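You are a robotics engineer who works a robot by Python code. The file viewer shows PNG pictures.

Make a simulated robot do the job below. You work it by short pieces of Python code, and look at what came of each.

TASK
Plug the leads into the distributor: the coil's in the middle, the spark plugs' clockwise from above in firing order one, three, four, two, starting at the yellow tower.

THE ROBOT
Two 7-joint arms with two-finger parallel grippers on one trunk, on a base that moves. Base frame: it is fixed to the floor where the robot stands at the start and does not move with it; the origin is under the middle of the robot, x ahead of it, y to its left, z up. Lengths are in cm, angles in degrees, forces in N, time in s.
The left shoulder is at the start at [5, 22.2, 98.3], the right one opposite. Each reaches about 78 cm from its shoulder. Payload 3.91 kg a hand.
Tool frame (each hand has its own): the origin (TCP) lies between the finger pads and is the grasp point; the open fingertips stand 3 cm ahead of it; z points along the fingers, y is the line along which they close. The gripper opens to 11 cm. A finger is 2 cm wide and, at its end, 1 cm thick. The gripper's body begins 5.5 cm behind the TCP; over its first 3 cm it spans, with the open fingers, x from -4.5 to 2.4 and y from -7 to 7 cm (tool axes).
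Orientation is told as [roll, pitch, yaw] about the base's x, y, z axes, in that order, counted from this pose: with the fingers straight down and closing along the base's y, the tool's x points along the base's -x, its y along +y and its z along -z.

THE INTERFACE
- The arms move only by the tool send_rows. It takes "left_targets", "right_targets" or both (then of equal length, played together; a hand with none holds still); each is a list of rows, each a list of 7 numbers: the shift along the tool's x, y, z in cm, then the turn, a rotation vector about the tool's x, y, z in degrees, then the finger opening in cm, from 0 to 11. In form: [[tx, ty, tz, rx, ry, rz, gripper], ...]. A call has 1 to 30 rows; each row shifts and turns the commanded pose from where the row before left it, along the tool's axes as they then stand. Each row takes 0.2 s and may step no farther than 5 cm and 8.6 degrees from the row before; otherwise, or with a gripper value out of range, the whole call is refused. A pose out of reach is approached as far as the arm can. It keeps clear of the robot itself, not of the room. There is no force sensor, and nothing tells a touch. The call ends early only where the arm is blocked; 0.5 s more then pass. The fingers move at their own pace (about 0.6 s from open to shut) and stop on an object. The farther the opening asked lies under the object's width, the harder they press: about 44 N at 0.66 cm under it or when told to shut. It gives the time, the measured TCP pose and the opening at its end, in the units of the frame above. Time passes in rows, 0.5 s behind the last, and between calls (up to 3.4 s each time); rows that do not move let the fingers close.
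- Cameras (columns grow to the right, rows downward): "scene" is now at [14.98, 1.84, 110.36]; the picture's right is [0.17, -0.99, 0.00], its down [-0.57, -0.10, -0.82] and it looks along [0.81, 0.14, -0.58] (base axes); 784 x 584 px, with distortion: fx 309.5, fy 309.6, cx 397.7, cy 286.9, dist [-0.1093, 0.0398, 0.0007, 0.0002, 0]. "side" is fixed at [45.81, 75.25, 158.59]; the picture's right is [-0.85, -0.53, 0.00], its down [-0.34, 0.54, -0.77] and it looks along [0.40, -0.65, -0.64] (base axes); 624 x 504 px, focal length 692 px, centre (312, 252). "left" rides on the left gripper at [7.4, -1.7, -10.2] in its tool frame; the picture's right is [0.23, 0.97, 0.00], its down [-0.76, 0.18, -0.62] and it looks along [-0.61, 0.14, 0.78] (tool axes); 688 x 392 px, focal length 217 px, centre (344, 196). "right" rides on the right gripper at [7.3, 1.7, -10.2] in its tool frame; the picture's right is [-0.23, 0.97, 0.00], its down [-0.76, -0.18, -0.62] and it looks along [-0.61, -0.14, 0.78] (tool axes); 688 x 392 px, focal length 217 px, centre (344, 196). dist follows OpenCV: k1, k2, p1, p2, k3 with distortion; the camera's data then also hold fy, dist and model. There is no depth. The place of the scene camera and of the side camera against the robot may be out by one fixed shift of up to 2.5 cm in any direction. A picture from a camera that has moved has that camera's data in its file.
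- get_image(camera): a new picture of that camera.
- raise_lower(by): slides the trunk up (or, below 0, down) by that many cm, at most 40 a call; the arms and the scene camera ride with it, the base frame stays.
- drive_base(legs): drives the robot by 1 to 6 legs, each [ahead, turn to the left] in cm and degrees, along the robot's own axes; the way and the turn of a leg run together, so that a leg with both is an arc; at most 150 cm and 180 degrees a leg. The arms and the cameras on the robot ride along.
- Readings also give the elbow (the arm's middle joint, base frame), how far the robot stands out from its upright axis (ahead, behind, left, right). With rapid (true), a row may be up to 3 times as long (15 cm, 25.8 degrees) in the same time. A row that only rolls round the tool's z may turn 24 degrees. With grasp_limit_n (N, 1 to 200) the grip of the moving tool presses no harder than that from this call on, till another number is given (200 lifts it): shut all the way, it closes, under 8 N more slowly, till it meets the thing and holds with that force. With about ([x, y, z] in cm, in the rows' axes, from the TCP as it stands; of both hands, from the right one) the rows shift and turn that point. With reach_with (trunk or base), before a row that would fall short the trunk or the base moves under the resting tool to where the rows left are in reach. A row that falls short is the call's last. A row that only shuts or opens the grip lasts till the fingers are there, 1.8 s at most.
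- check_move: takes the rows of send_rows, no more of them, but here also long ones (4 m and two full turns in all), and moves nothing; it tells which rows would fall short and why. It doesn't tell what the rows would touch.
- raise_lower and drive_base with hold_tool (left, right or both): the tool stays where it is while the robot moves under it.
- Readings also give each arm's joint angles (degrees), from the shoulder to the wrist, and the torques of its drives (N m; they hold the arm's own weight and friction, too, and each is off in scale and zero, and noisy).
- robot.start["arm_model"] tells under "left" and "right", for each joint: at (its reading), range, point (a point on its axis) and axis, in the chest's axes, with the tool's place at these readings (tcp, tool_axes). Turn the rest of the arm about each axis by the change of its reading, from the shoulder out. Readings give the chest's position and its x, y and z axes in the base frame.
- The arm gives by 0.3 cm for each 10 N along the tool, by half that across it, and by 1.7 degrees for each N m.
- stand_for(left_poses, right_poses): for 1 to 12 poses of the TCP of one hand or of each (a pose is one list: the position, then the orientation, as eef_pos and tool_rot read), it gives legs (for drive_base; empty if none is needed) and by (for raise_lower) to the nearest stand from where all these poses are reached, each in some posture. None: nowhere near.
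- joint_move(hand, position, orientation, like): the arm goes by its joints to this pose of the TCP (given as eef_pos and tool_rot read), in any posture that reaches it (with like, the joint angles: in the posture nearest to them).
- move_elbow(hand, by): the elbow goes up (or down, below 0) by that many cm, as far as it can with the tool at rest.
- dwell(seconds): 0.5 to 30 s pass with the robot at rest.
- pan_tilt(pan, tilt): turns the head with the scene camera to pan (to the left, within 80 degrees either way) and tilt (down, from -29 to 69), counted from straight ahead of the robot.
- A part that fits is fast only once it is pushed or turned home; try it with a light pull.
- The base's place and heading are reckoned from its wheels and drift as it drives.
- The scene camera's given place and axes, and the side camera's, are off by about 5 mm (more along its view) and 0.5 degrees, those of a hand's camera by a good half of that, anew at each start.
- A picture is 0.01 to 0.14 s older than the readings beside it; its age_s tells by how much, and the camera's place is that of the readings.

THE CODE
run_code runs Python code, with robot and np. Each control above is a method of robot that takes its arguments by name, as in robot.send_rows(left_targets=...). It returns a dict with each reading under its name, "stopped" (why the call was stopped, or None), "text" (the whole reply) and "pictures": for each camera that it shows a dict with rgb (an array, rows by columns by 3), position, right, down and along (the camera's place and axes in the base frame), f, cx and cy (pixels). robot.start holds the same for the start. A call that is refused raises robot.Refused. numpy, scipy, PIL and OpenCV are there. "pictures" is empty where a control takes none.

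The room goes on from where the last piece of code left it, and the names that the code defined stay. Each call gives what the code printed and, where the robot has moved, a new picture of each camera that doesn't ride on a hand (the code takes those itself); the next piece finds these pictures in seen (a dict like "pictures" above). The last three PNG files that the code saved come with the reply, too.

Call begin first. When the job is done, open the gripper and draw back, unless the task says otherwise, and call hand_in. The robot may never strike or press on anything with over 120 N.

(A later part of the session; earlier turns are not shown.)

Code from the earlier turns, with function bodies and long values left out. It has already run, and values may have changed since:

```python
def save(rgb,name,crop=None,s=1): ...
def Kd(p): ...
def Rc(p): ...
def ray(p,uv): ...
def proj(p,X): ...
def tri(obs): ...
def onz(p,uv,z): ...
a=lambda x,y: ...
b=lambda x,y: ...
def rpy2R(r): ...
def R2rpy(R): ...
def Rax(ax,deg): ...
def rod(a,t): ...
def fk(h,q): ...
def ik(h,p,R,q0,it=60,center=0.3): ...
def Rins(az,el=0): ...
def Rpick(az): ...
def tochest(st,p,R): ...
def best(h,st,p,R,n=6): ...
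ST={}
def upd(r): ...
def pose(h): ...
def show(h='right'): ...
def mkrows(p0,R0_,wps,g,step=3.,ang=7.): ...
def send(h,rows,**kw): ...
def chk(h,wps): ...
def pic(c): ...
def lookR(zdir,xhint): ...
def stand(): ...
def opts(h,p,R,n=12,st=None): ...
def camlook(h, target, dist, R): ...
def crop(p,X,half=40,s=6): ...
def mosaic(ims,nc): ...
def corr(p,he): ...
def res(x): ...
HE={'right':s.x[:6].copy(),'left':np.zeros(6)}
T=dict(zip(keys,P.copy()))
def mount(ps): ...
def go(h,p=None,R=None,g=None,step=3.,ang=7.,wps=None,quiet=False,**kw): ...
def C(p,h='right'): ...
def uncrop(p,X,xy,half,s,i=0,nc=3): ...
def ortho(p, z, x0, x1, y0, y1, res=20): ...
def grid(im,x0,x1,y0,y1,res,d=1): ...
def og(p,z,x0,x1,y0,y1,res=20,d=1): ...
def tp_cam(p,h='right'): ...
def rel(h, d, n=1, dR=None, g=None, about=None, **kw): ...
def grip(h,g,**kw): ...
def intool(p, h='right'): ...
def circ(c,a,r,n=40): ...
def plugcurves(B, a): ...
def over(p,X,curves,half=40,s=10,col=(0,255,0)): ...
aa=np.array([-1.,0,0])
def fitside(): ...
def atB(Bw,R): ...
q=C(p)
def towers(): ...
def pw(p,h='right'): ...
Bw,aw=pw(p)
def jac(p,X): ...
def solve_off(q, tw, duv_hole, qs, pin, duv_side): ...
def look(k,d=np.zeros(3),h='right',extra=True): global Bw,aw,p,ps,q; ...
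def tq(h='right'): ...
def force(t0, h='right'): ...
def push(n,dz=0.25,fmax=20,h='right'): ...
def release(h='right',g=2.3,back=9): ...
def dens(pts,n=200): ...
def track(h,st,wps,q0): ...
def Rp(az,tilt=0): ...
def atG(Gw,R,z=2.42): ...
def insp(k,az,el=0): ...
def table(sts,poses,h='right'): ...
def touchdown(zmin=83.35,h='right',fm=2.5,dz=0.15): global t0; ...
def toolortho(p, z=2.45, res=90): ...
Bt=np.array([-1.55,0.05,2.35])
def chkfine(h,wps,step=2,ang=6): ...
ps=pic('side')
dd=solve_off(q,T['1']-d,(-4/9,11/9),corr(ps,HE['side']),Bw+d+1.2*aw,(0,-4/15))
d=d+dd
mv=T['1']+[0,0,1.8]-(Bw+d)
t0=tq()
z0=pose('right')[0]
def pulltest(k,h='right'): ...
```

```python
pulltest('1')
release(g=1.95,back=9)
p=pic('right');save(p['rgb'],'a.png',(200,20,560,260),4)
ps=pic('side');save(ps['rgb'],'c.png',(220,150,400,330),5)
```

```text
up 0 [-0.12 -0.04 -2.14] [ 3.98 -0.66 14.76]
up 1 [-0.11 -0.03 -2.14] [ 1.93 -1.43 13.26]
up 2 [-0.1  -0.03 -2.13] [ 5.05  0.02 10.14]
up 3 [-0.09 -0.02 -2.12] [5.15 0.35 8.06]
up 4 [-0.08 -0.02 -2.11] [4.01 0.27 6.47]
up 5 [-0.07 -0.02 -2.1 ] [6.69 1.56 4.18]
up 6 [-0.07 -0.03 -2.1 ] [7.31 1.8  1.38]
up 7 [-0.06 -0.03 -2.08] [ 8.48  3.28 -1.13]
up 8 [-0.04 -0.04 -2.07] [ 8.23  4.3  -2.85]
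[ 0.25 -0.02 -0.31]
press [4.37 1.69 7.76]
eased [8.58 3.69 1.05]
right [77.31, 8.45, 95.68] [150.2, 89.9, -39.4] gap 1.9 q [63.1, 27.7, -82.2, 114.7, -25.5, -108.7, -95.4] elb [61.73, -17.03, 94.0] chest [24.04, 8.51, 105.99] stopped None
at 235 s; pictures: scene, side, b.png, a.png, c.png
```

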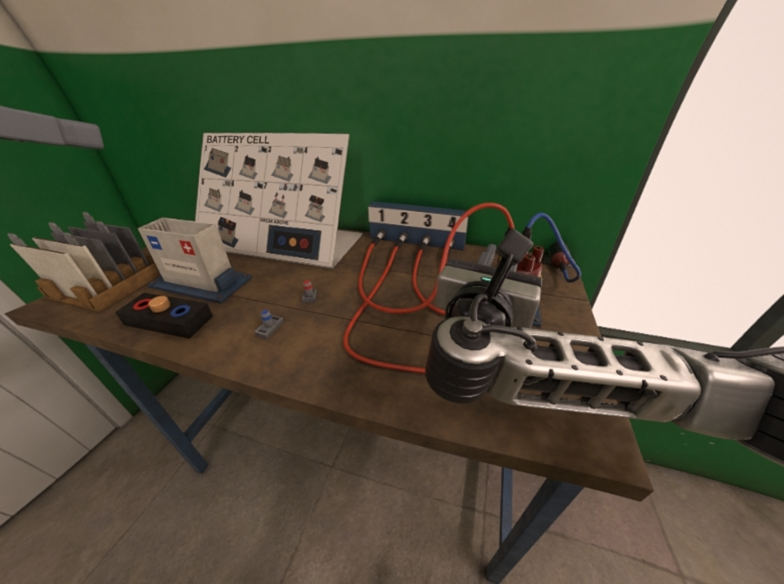

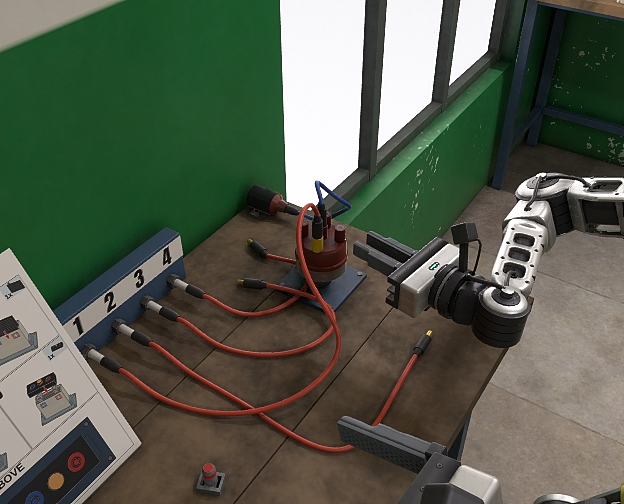

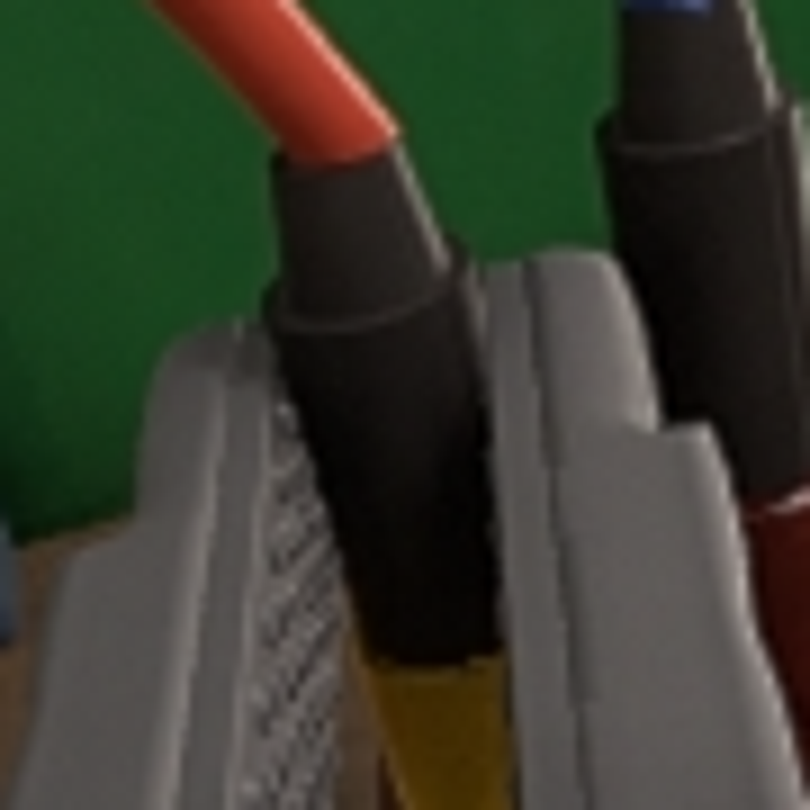

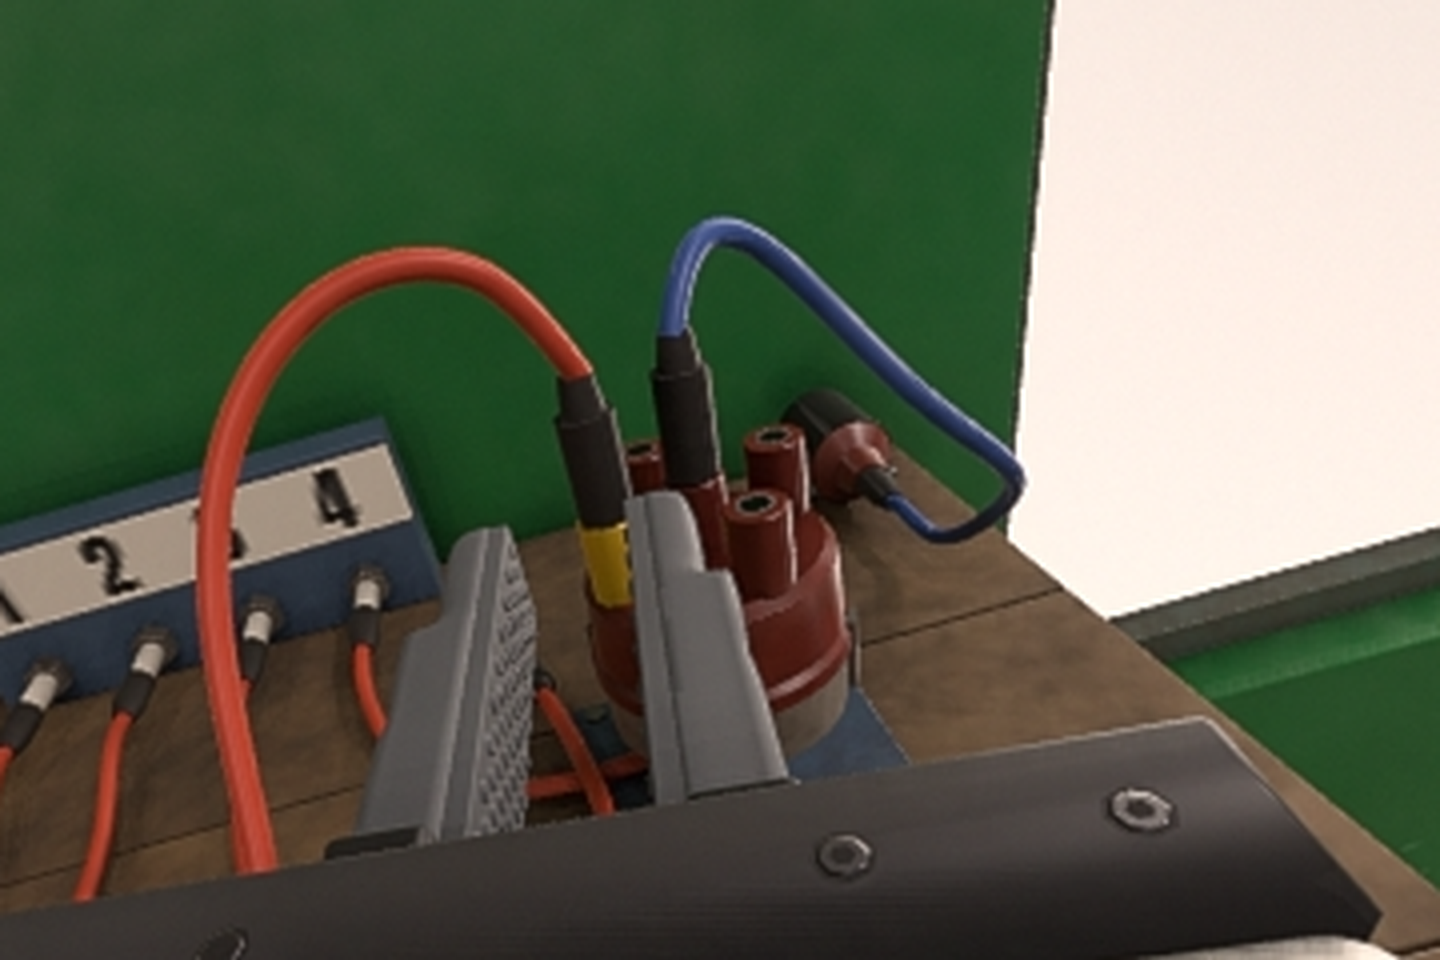

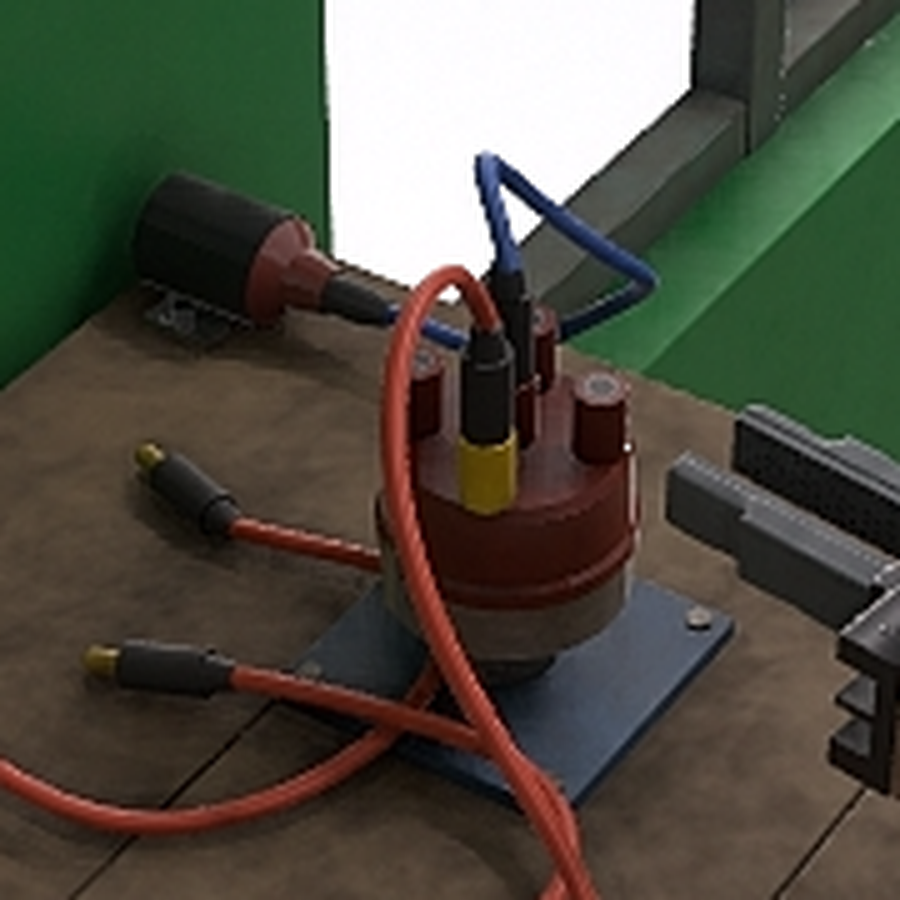

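```python
def arc3d(p,hc,qs,sc,d0=10,d1=50):
    sc=dens(sc)
    for uv in hc:
        o,v=ray(p,uv);ds=np.arange(d0,d1,0.05);Xs=o+ds[:,None]*v;U=proj(qs,Xs)
        D=np.linalg.norm(U[:,None]-sc[None],axis=2);m=D.min(1)
        idx=[i for i in range(1,len(ds)-1) if m[i]<1.2 and m[i]==m[max(0,i-8):i+9].min()]
        print([(Xs[i].round(1).tolist(),int(D[i].argmin())) for i in idx])
hc=[(578,372),(510,297),(420,262),(330,290),(255,380),(217,500),(218,620),(240,760),(257,860)]
sc=[(487,328),(455,272),(415,310),(395,400),(408,520),(445,640),(495,740),(550,830),(580,890)]
arc3d(C(p),[((x+.5)/4-.5+200,(y+.5)/4-.5+20) for x,y in hc],corr(ps,HE['side']),[((x+.5)/5-.5+220,(y+.5)/5-.5+150) for x,y in sc])
save(og(corr(ps,HE['side']),81.05,90,112,-6,20,36,1),'a.png')
for st in [(41,13,15,106),(42,13.5,25,106),(41,13,22,104)]:
    print(st);track('right',st,[atG([98.3,10.6,81.05],Rp(-15)),atG([99,10,92],Rp(-40)),atG([97,7,98],Rins(125,50)),insp('3',120,0),insp('3',120,10)],[98,20,-113,56,-72,77,-118])
```

```text
[([88.6, 6.3, 96.0], 0), ([91.3, 6.1, 95.2], 33)]
[([88.2, 7.5, 98.2], 7), ([89.7, 7.4, 97.9], 24)]
[([87.2, 9.2, 99.5], 7), ([88.5, 9.2, 99.3], 24)]
[([88.1, 11.3, 99.4], 36)]
[([87.2, 13.4, 98.3], 59)]
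[([85.9, 14.9, 96.4], 86)]
[([84.6, 15.7, 94.3], 112)]
[([82.8, 16.2, 91.7], 142)]
[([81.4, 16.4, 90.0], 164)]
(41, 13, 15, 106)
  err 0.0 minmargin 33 [92, 28, -101, 71, -85, 81, -108] elbow [81.0, -12.0, 107.0]
  err 0.0 minmargin 22 [103, 28, -99, 67, -78, 92, -86] elbow [80.0, -12.0, 112.0]
  err 0.0 minmargin 15 [99, 38, -91, 54, -47, 99, -88] elbow [79.0, -17.0, 110.0]
  err 0.0 minmargin 16 [70, 51, -77, 59, -10, 97, -98] elbow [76.0, -23.0, 100.0]
  err 0.0 minmargin 18 [74, 52, -76, 63, -20, 95, -94] elbow [76.0, -24.0, 101.0]
(42, 13.5, 25, 106)
  err 0.0 minmargin 34 [94, 48, -102, 87, -87, 81, -101] elbow [84.0, -14.0, 107.0]
  err 0.0 minmargin 21 [105, 47, -98, 84, -80, 94, -78] elbow [84.0, -14.0, 111.0]
  err 0.0 minmargin 18 [101, 60, -90, 72, -47, 96, -81] elbow [81.0, -20.0, 109.0]
  err 0.0 minmargin 19 [68, 72, -81, 74, -4, 93, -103] elbow [77.0, -25.0, 102.0]
  err 0.0 minmargin 22 [68, 73, -74, 77, -15, 90, -97] elbow [77.0, -26.0, 103.0]
(41, 13, 22, 104)
  err 0.0 minmargin 32 [95, 41, -101, 81, -85, 83, -104] elbow [83.0, -13.0, 106.0]
  err 0.0 minmargin 20 [107, 40, -99, 76, -78, 95, -82] elbow [82.0, -13.0, 111.0]
  err 0.0 minmargin 15 [103, 51, -92, 63, -46, 99, -83] elbow [80.0, -19.0, 109.0]
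  err 0.0 minmargin 16 [71, 65, -80, 69, -6, 94, -99] elbow [77.0, -25.0, 100.0]
  err 0.0 minmargin 21 [73, 66, -75, 72, -16, 92, -93] elbow [76.0, -25.0, 100.0]
at 235 s; pictures: a.png
```

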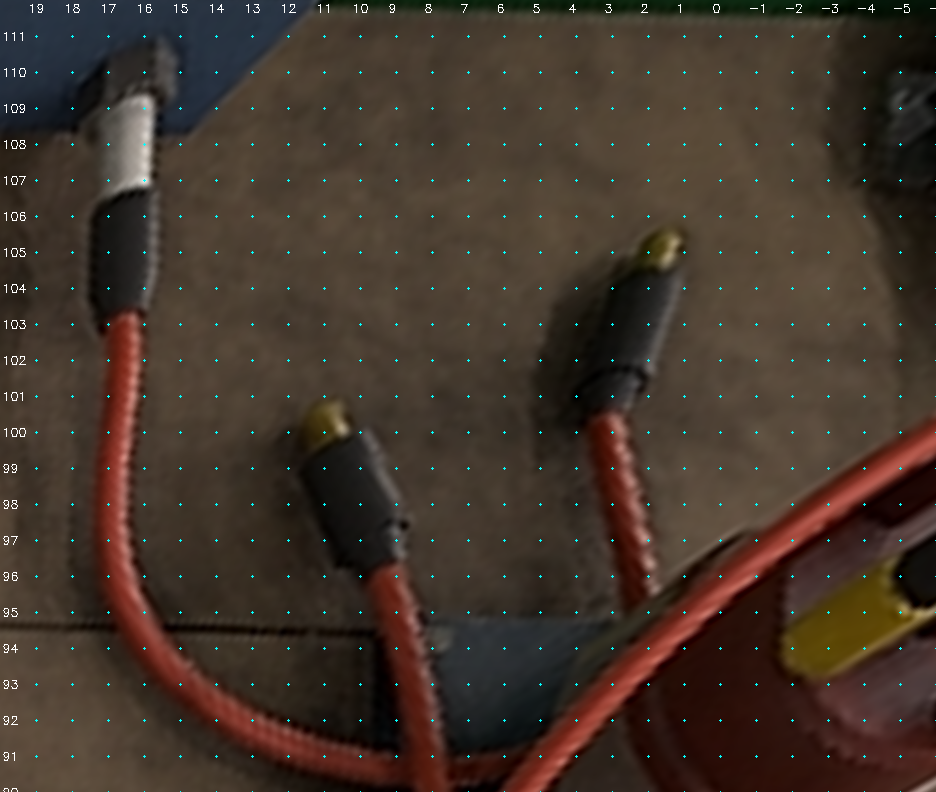

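```python
wps=[([76,4,106],Rins(10,0)),([76,0,109],Rins(80,0)),([76,2,109],Rins(95,45)),([76,3,109],Rp(-70,0))]
for w in wps:
    if not chkfine('right',[w],3,7):break
    go('right',*w,g=4.4)
    if ST['bad']:break
else:
    r=upd(robot.drive_base(legs=[[17.5,0],[0,8]]));show();print(stand(),ST['stands out']);show('left')
    upd(robot.pan_tilt(pan=-25,tilt=35))
```

```text
4 every row is in reach
right [76.1, 3.89, 105.79] [34.8, 89.8, -135.5] gap 4.4 q [70.6, 50.1, -69.5, 135.6, -4.3, -87.8, -102.6] elb [59.3, -27.53, 99.9] chest [24.04, 8.5, 105.99] stopped None
11 every row is in reach
right [75.98, 0.05, 109.18] [-134.4, 89.6, 125.6] gap 4.4 q [138.8, 70.0, -143.4, 105.0, 25.4, 39.8, -105.4] elb [50.12, -35.93, 113.64] chest [24.04, 8.51, 106.0] stopped None
7 every row is in reach
right [75.93, 1.99, 108.92] [0.6, 44.7, -84.6] gap 4.4 q [139.3, 49.2, -132.2, 86.3, -21.8, 66.4, -62.6] elb [54.46, -29.04, 121.05] chest [24.1, 8.62, 106.33] stopped None
7 every row is in reach
right [75.99, 2.97, 109.18] [0.1, 0.2, -70.0] gap 4.4 q [137.4, 26.5, -126.4, 74.6, -47.7, 92.3, -60.0] elb [56.31, -17.94, 125.46] chest [24.11, 8.62, 106.29] stopped None
right [93.31, 14.64, 109.11] [0.2, 0.3, -62.3] gap 4.4 q [137.4, 26.6, -126.3, 74.6, -47.7, 92.3, -59.9] elb [76.67, -9.19, 125.45] chest [41.25, 13.09, 106.23] stopped None
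(41.25, 13.09, np.float64(22.569620196658434), 106.23) [54.5, 29.3, 55.7, 41.6]
left [69.02, 62.42, 113.86] [0.9, 74.9, -176.3] gap 10.99 q [31.0, 118.7, -20.5, 121.8, -57.9, 13.4, -4.3] elb [21.99, 58.12, 118.79] chest [41.25, 13.09, 106.23] stopped None
at 248 s; pictures: scene, side
```

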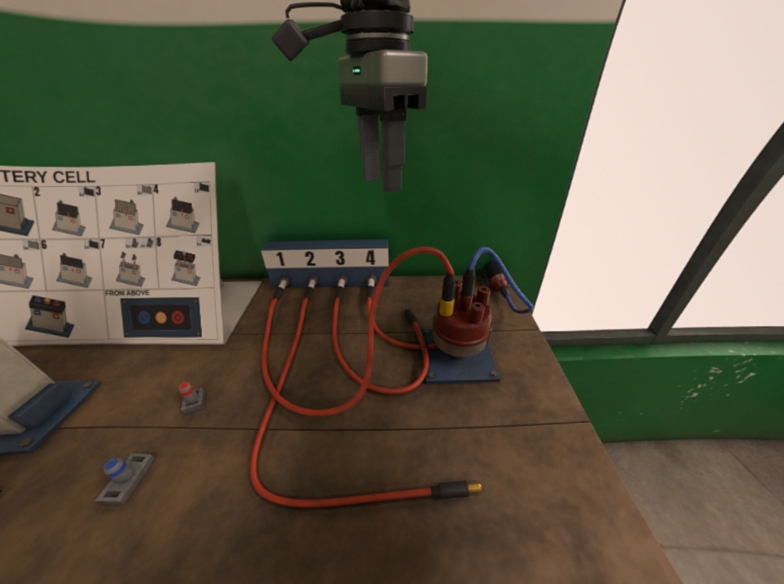

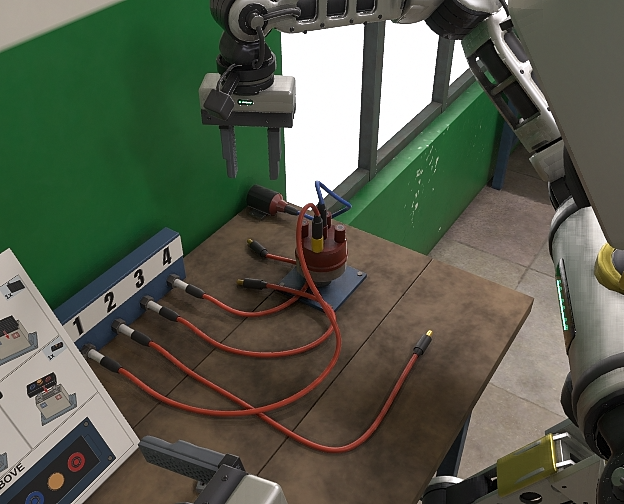

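```python
G=np.array([98.4,10.4,81.1]);Rg=Rp(-25)
wps=[atG(G+[1.5,1,22],Rg),atG(G+[1.5,1,12],Rg)]
if chkfine('right',wps,3,7):
    go('right',wps=wps);pa=pic('right')
    go('right',*atG(G+[0.5,0.3,4],Rg),step=1.5);pb=pic('right')
    save(np.hstack([og(C(x),81.05,94,104,6,15,70) for x in (pa,pb)]),'a.png');save(over(C(pa),[96,6,92],towers(),190,2),'b.png')
```

```text
10 every row is in reach
right [99.8, 11.17, 95.5] [-0.2, 0.1, -25.1] gap 4.4 q [119.6, 33.5, -124.9, 73.7, -61.4, 81.7, -101.9] elb [81.26, -10.68, 117.78] chest [41.19, 13.02, 106.26] stopped None
right [99.15, 10.78, 87.55] [-0.2, 0.1, -25.1] gap 4.4 q [110.4, 36.7, -123.3, 79.4, -69.3, 73.6, -97.5] elb [82.51, -11.38, 114.1] chest [41.12, 13.03, 106.51] stopped None
at 253 s; pictures: scene, side, a.png, b.png
```

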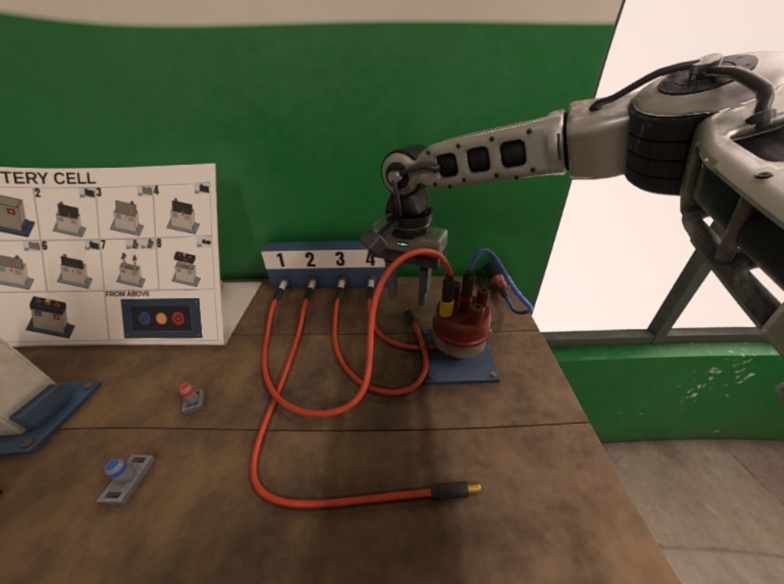

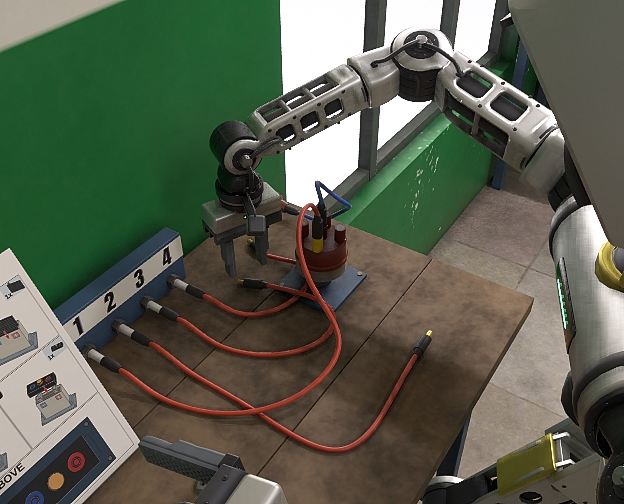

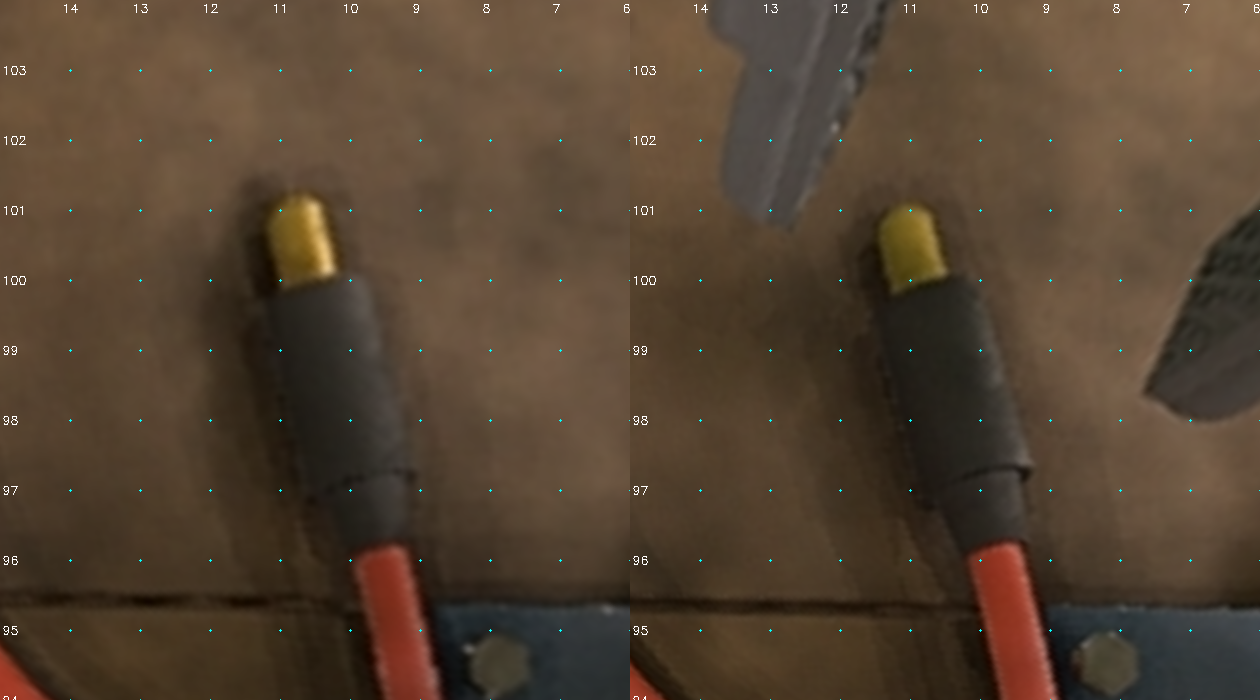

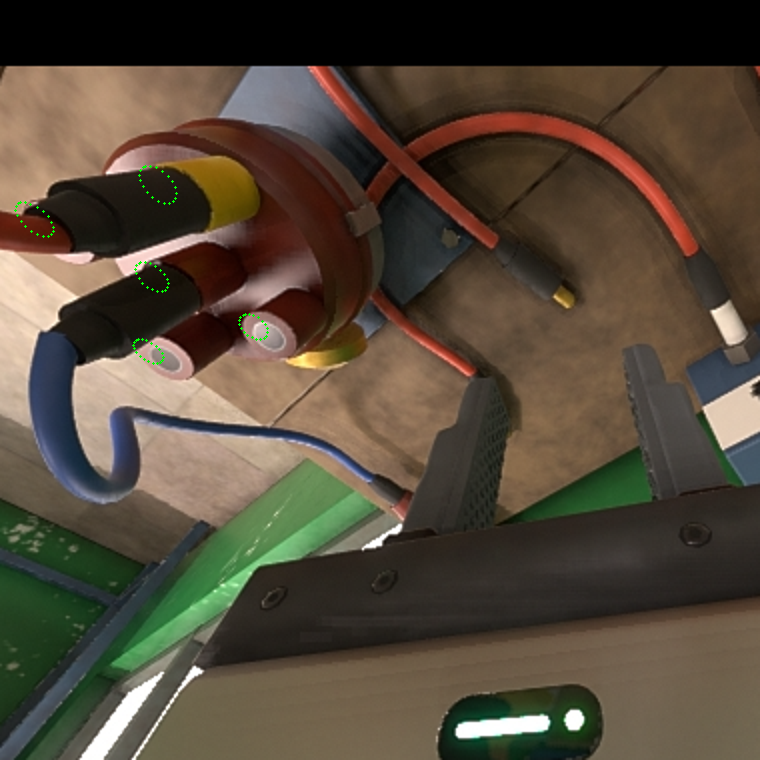

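```python
G=np.array([98.2,10.5,81.07]);Rg=Rp(-17)
go('right',*atG(G+[0,0,1.5],Rg),step=1.2)
touchdown(83.5)
p0=pic('right')
for g in (3.4,2.6,2.1,1.7): grip('right',g)
show();p1=pic('right')
save(np.hstack([toolortho(x,2.2) for x in(p0,p1)]),'a.png')
ps=pic('side');save(ps['rgb'],'b.png',(190,190,340,320),6)
```

```text
right [98.05, 10.54, 85.11] [0.4, -0.3, -16.8] gap 4.4 q [108.3, 38.3, -123.5, 83.0, -72.4, 70.2, -103.0] elb [82.76, -12.28, 112.86] chest [41.12, 13.05, 106.51] stopped None
  td [98.04 10.5  83.63] [-0.1  -0.28  0.42]
  td [98.16 10.6  83.53] [-0.51 -1.1   0.02]
  td [98.18 10.56 83.38] [-0.62 -0.47 -0.27]
right [98.17, 10.55, 83.37] [0.4, -0.1, -16.7] gap 1.6 q [106.2, 38.0, -123.7, 82.5, -73.4, 68.5, -103.3] elb [82.75, -12.02, 111.9] chest [41.11, 13.04, 106.51] stopped None
at 263 s; pictures: scene, side, a.png, b.png
```

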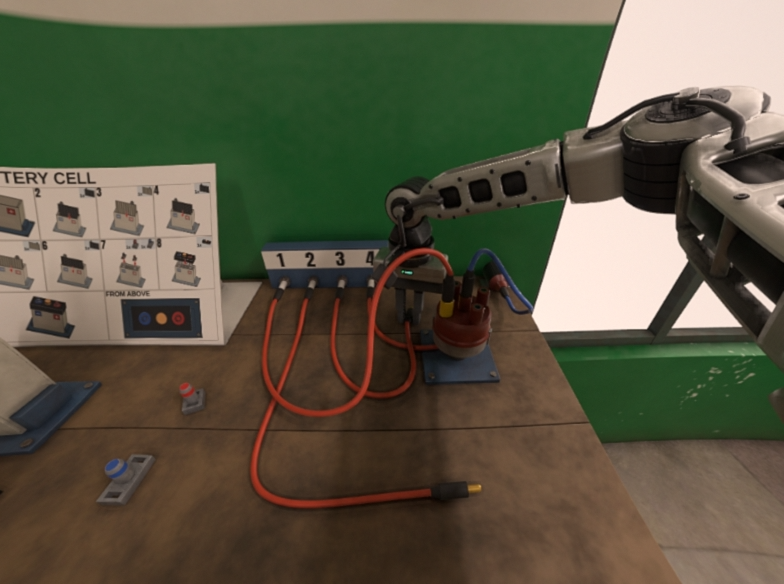

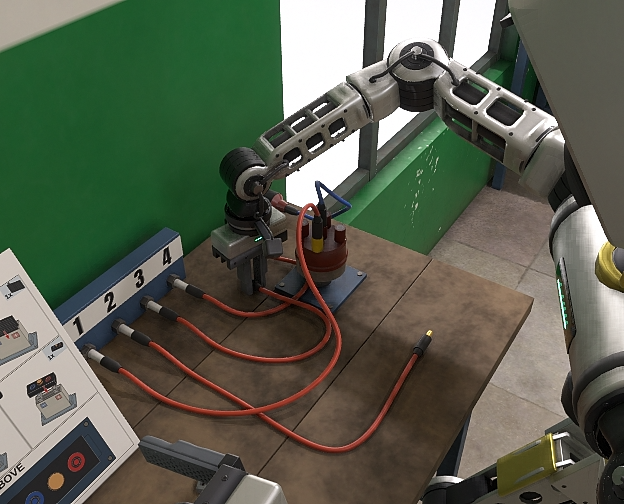

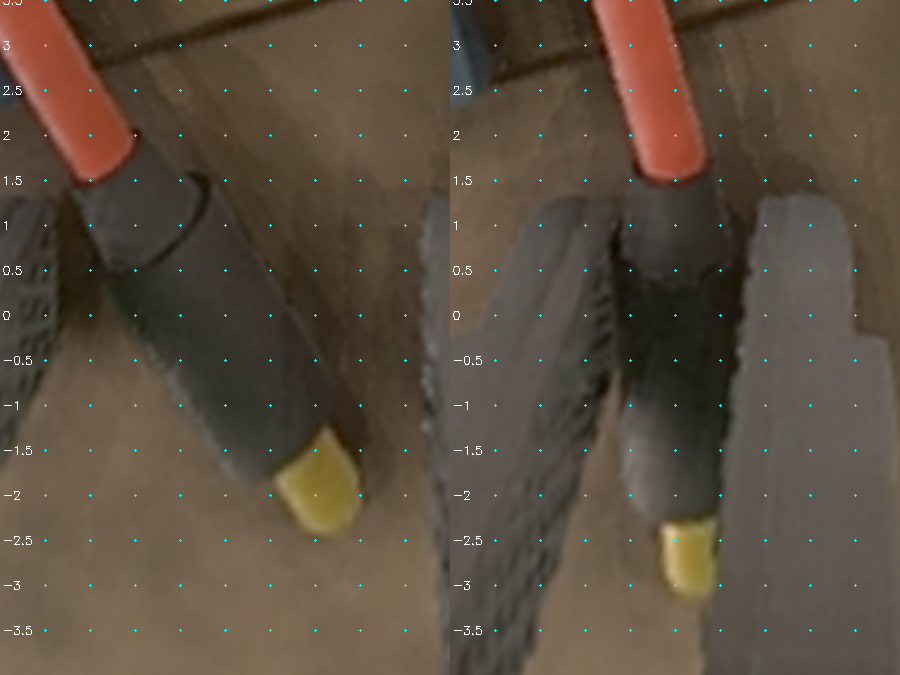

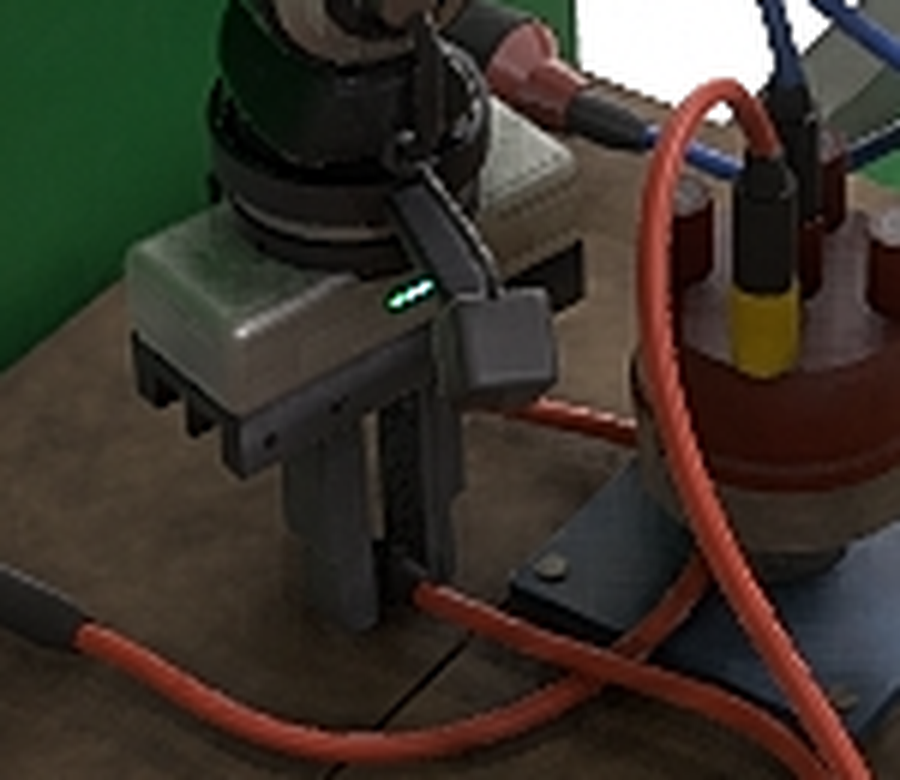

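```python
grip('right',0);show();p1=pic('right')
rel('right',[0.8,0.3,5],4)
go('right',*atG([100.5,10,92],Rp(-35)),step=1.5,ang=5)
p2=pic('right');ps=pic('side');pc=pic('scene')
def setplug(tipc,tau):
    global Bt,aa
    aa=np.array([-np.cos(np.radians(tau)),0,np.sin(np.radians(tau))]);Bt=np.array(tipc)-1.2*aa
setplug([-3.1,0.05,2.7],10)
Bw,aw=pw(p2)
save(mosaic([over(intool(x),[-0.3,0,2.4],plugcurves(Bt,aa),40,9) for x in(p1,p2)],2),'a.png')
save(np.hstack([over(corr(ps,HE['side']),Bw,plugcurves(Bw,aw),30,12),over(pc,Bw,plugcurves(Bw,aw),30,12)]),'b.png')
```

```text
right [98.16, 10.54, 83.36] [0.3, -0.1, -16.5] gap 1.46 q [106.2, 38.1, -123.7, 82.5, -73.4, 68.5, -103.3] elb [82.75, -12.02, 111.9] chest [41.11, 13.04, 106.51] stopped None
right [100.46, 9.97, 94.54] [0.0, 0.0, -35.3] gap 1.46 q [117.0, 36.0, -122.0, 73.8, -64.9, 82.3, -92.2] elb [81.52, -11.78, 116.78] chest [41.19, 13.11, 106.02] stopped None
at 267 s; pictures: scene, side, a.png, b.png
```

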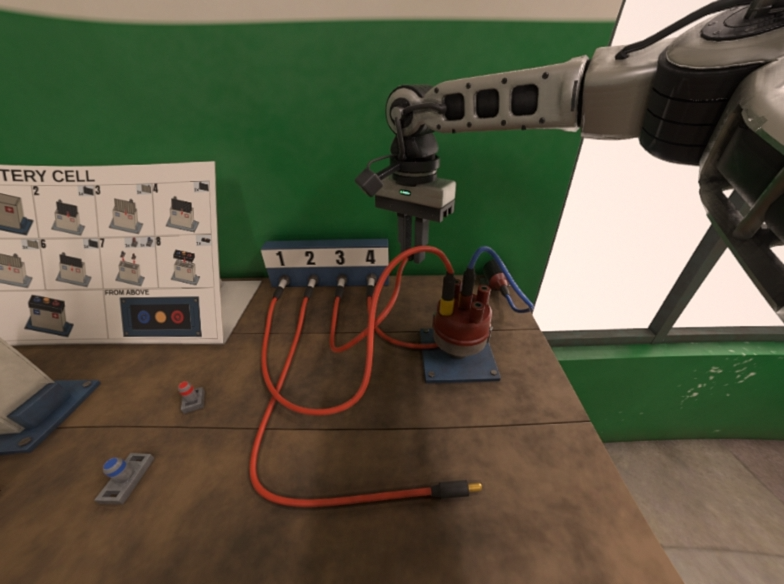

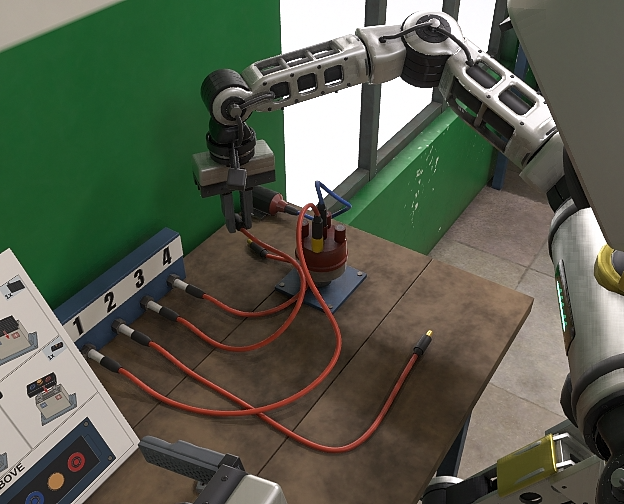

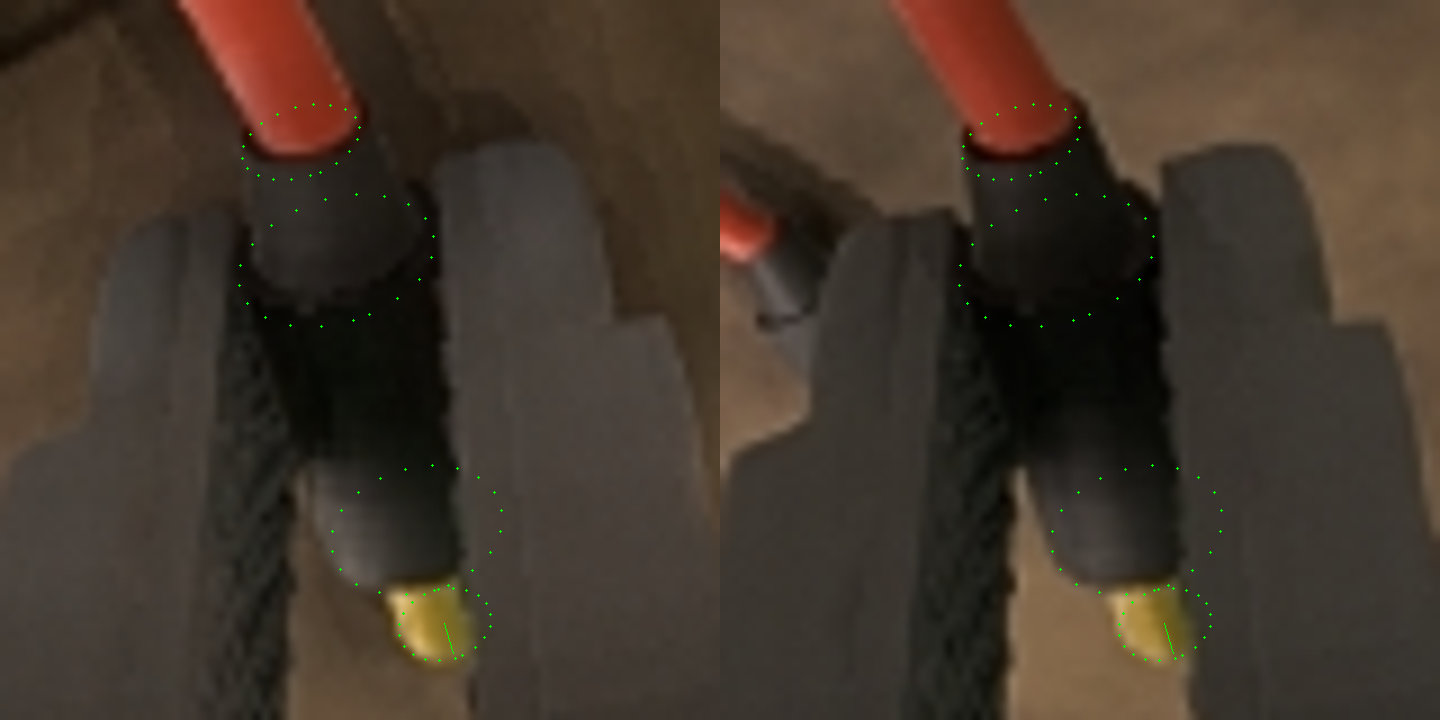

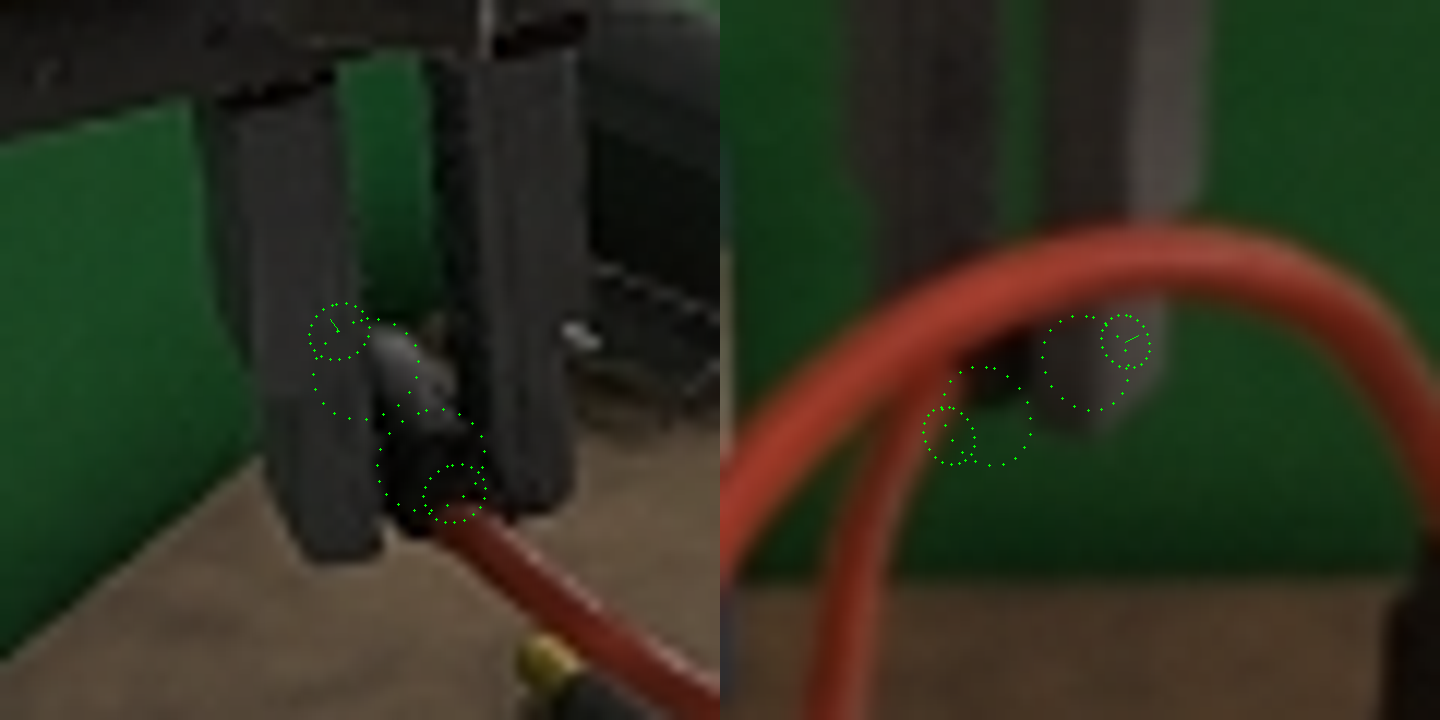

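```python
setplug([-3.1,0.0,2.68],7.5)
wps=[atB([100,7,95],Rins(125,60)),atB([99.5,5,97.5],Rins(100,30)),atB([99,3,98],Rins(85,7.5))]
if chkfine('right',wps,2,6):
    go('right',wps=wps,step=2,ang=6)
    p2=pic('right');ps=pic('side');pc=pic('scene');Bw,aw=pw(p2);print(Bw,aw)
    save(over(intool(p2),[-0.3,0,2.4],plugcurves(Bt,aa),40,9),'a.png')
    save(np.hstack([over(corr(ps,HE['side']),Bw+[0,0,1],plugcurves(Bw,aw),26,15),over(pc,Bw+[0,0,1],plugcurves(Bw,aw),26,15)]),'b.png')
```

```text
18 every row is in reach
right [98.89, 0.84, 100.0] [2.4, 82.4, -92.7] gap 1.46 q [95.4, 81.8, -103.2, 88.4, -2.9, 55.4, -94.5] elb [71.53, -30.0, 106.48] chest [41.28, 13.12, 106.48] stopped None
[99.03  2.94 97.85] [ 0.01 -0.   -1.  ]
at 271 s; pictures: scene, side, a.png, b.png
```

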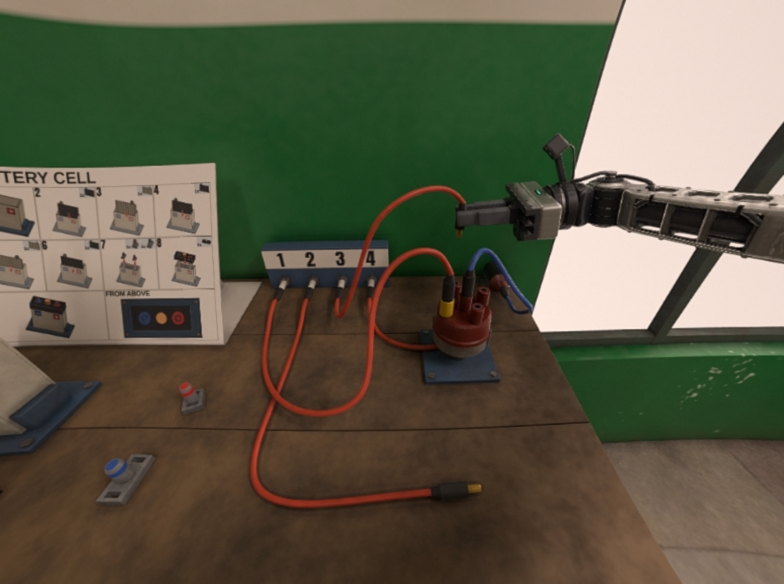

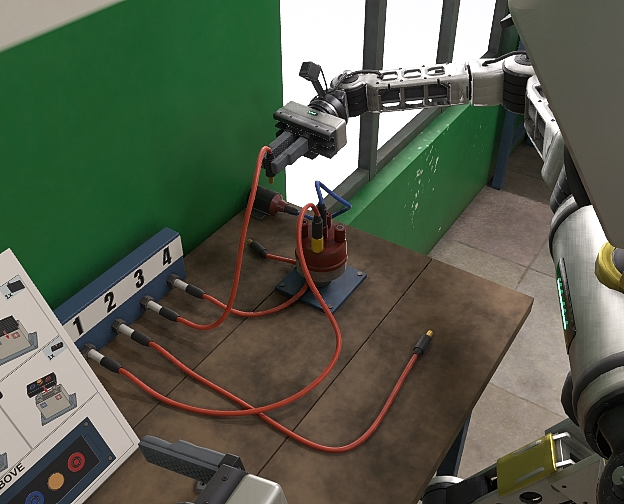

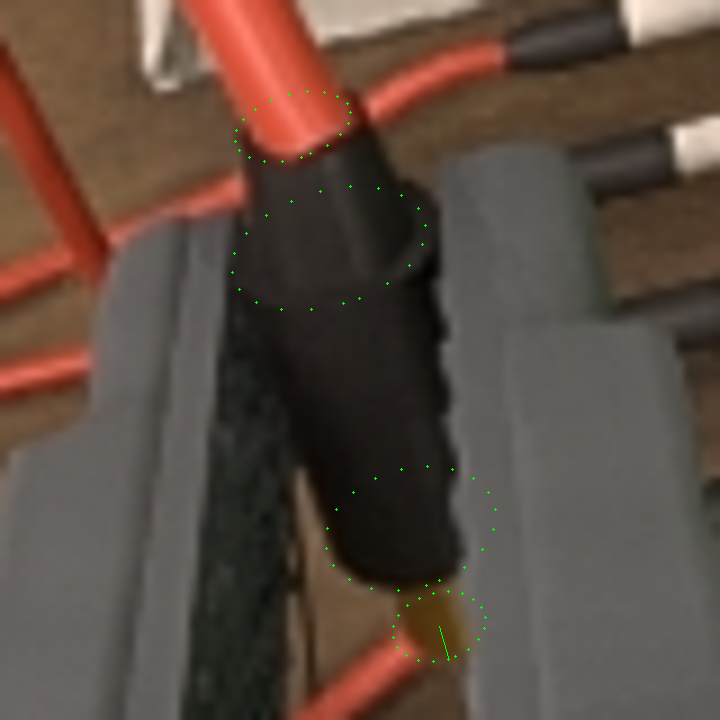

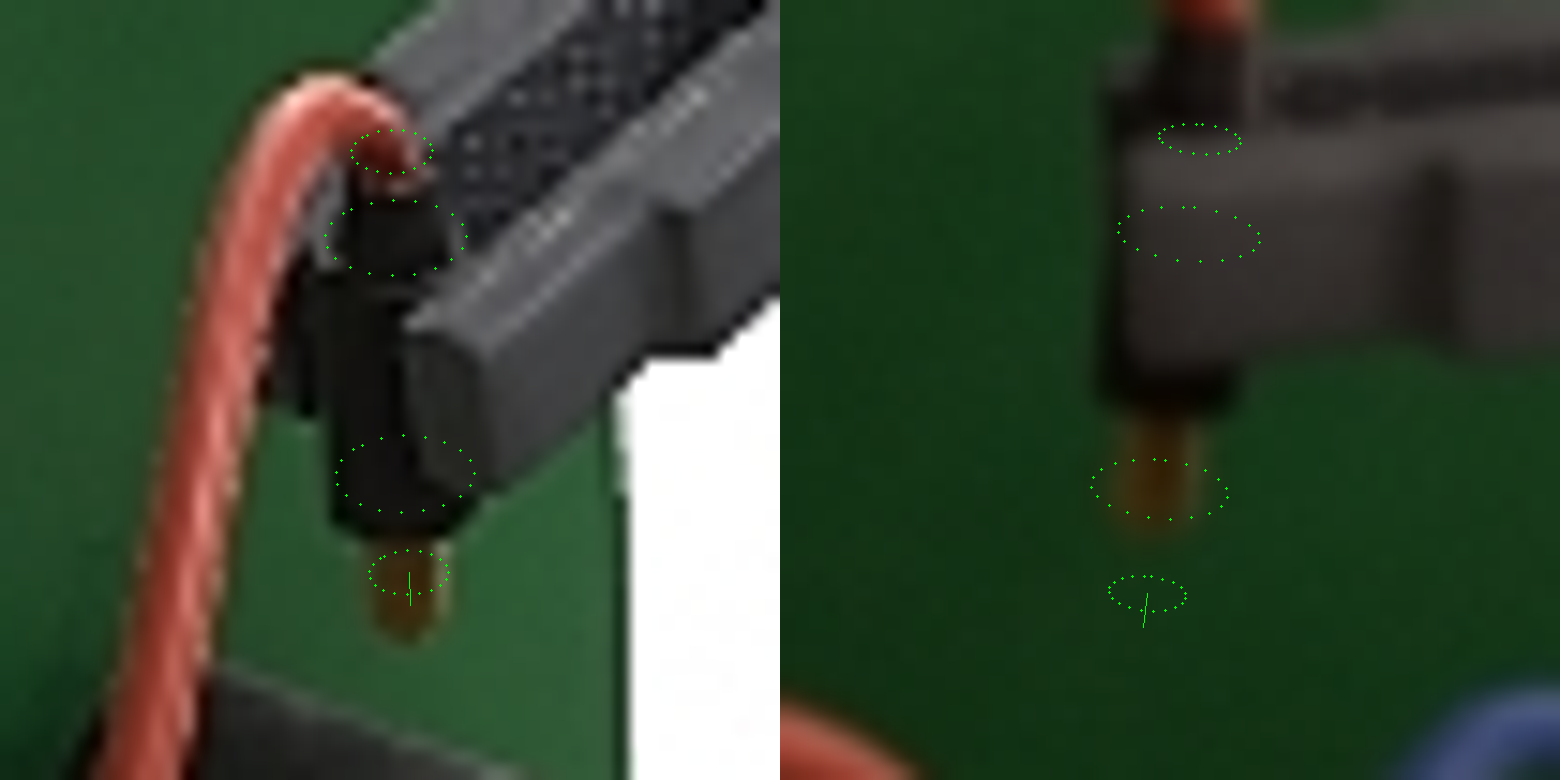

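```python
d=np.array([0.05,0.1,-0.3])
wps=[atB([96,6,97.5],Rins(118,7.5)),atB(T['3']+[0.7,0.4,3.4]-d,Rins(124,7.5))]
track('right',stand(),wps,ST['right_joint angles'])
if chkfine('right',wps,1.5,5):
    go('right',wps=wps,step=1.5,ang=5);look('3',d);save(p['rgb'],'b.png',None,2)
    print('wrist',pose('right')[0]-19*pose('right')[1][:,2])
```

```text
err 0.0 minmargin 21 [82, 61, -86, 63, -10, 93, -95] elbow [79.0, -22.0, 104.0]
  err 0.0 minmargin 17 [75, 63, -79, 67, -13, 97, -95] elbow [78.0, -23.0, 103.0]
10 every row is in reach
right [94.08, 2.79, 98.14] [-0.5, 82.3, -56.3] gap 1.46 q [91.7, 62.9, -104.6, 66.8, -3.2, 96.6, -102.7] elb [78.24, -23.5, 106.72] chest [41.26, 13.09, 106.42] stopped None
B-T read [0.53 0.09 3.86] with offset [0.58 0.19 3.56] axis [-0. -0. -1.] tq [8.48, 0.13, 4.54, -0.74, 0.91, 0.49, -0.07]
wrist [104.66 -12.78 100.69]
at 275 s; pictures: scene, side, a.png, b.png
```

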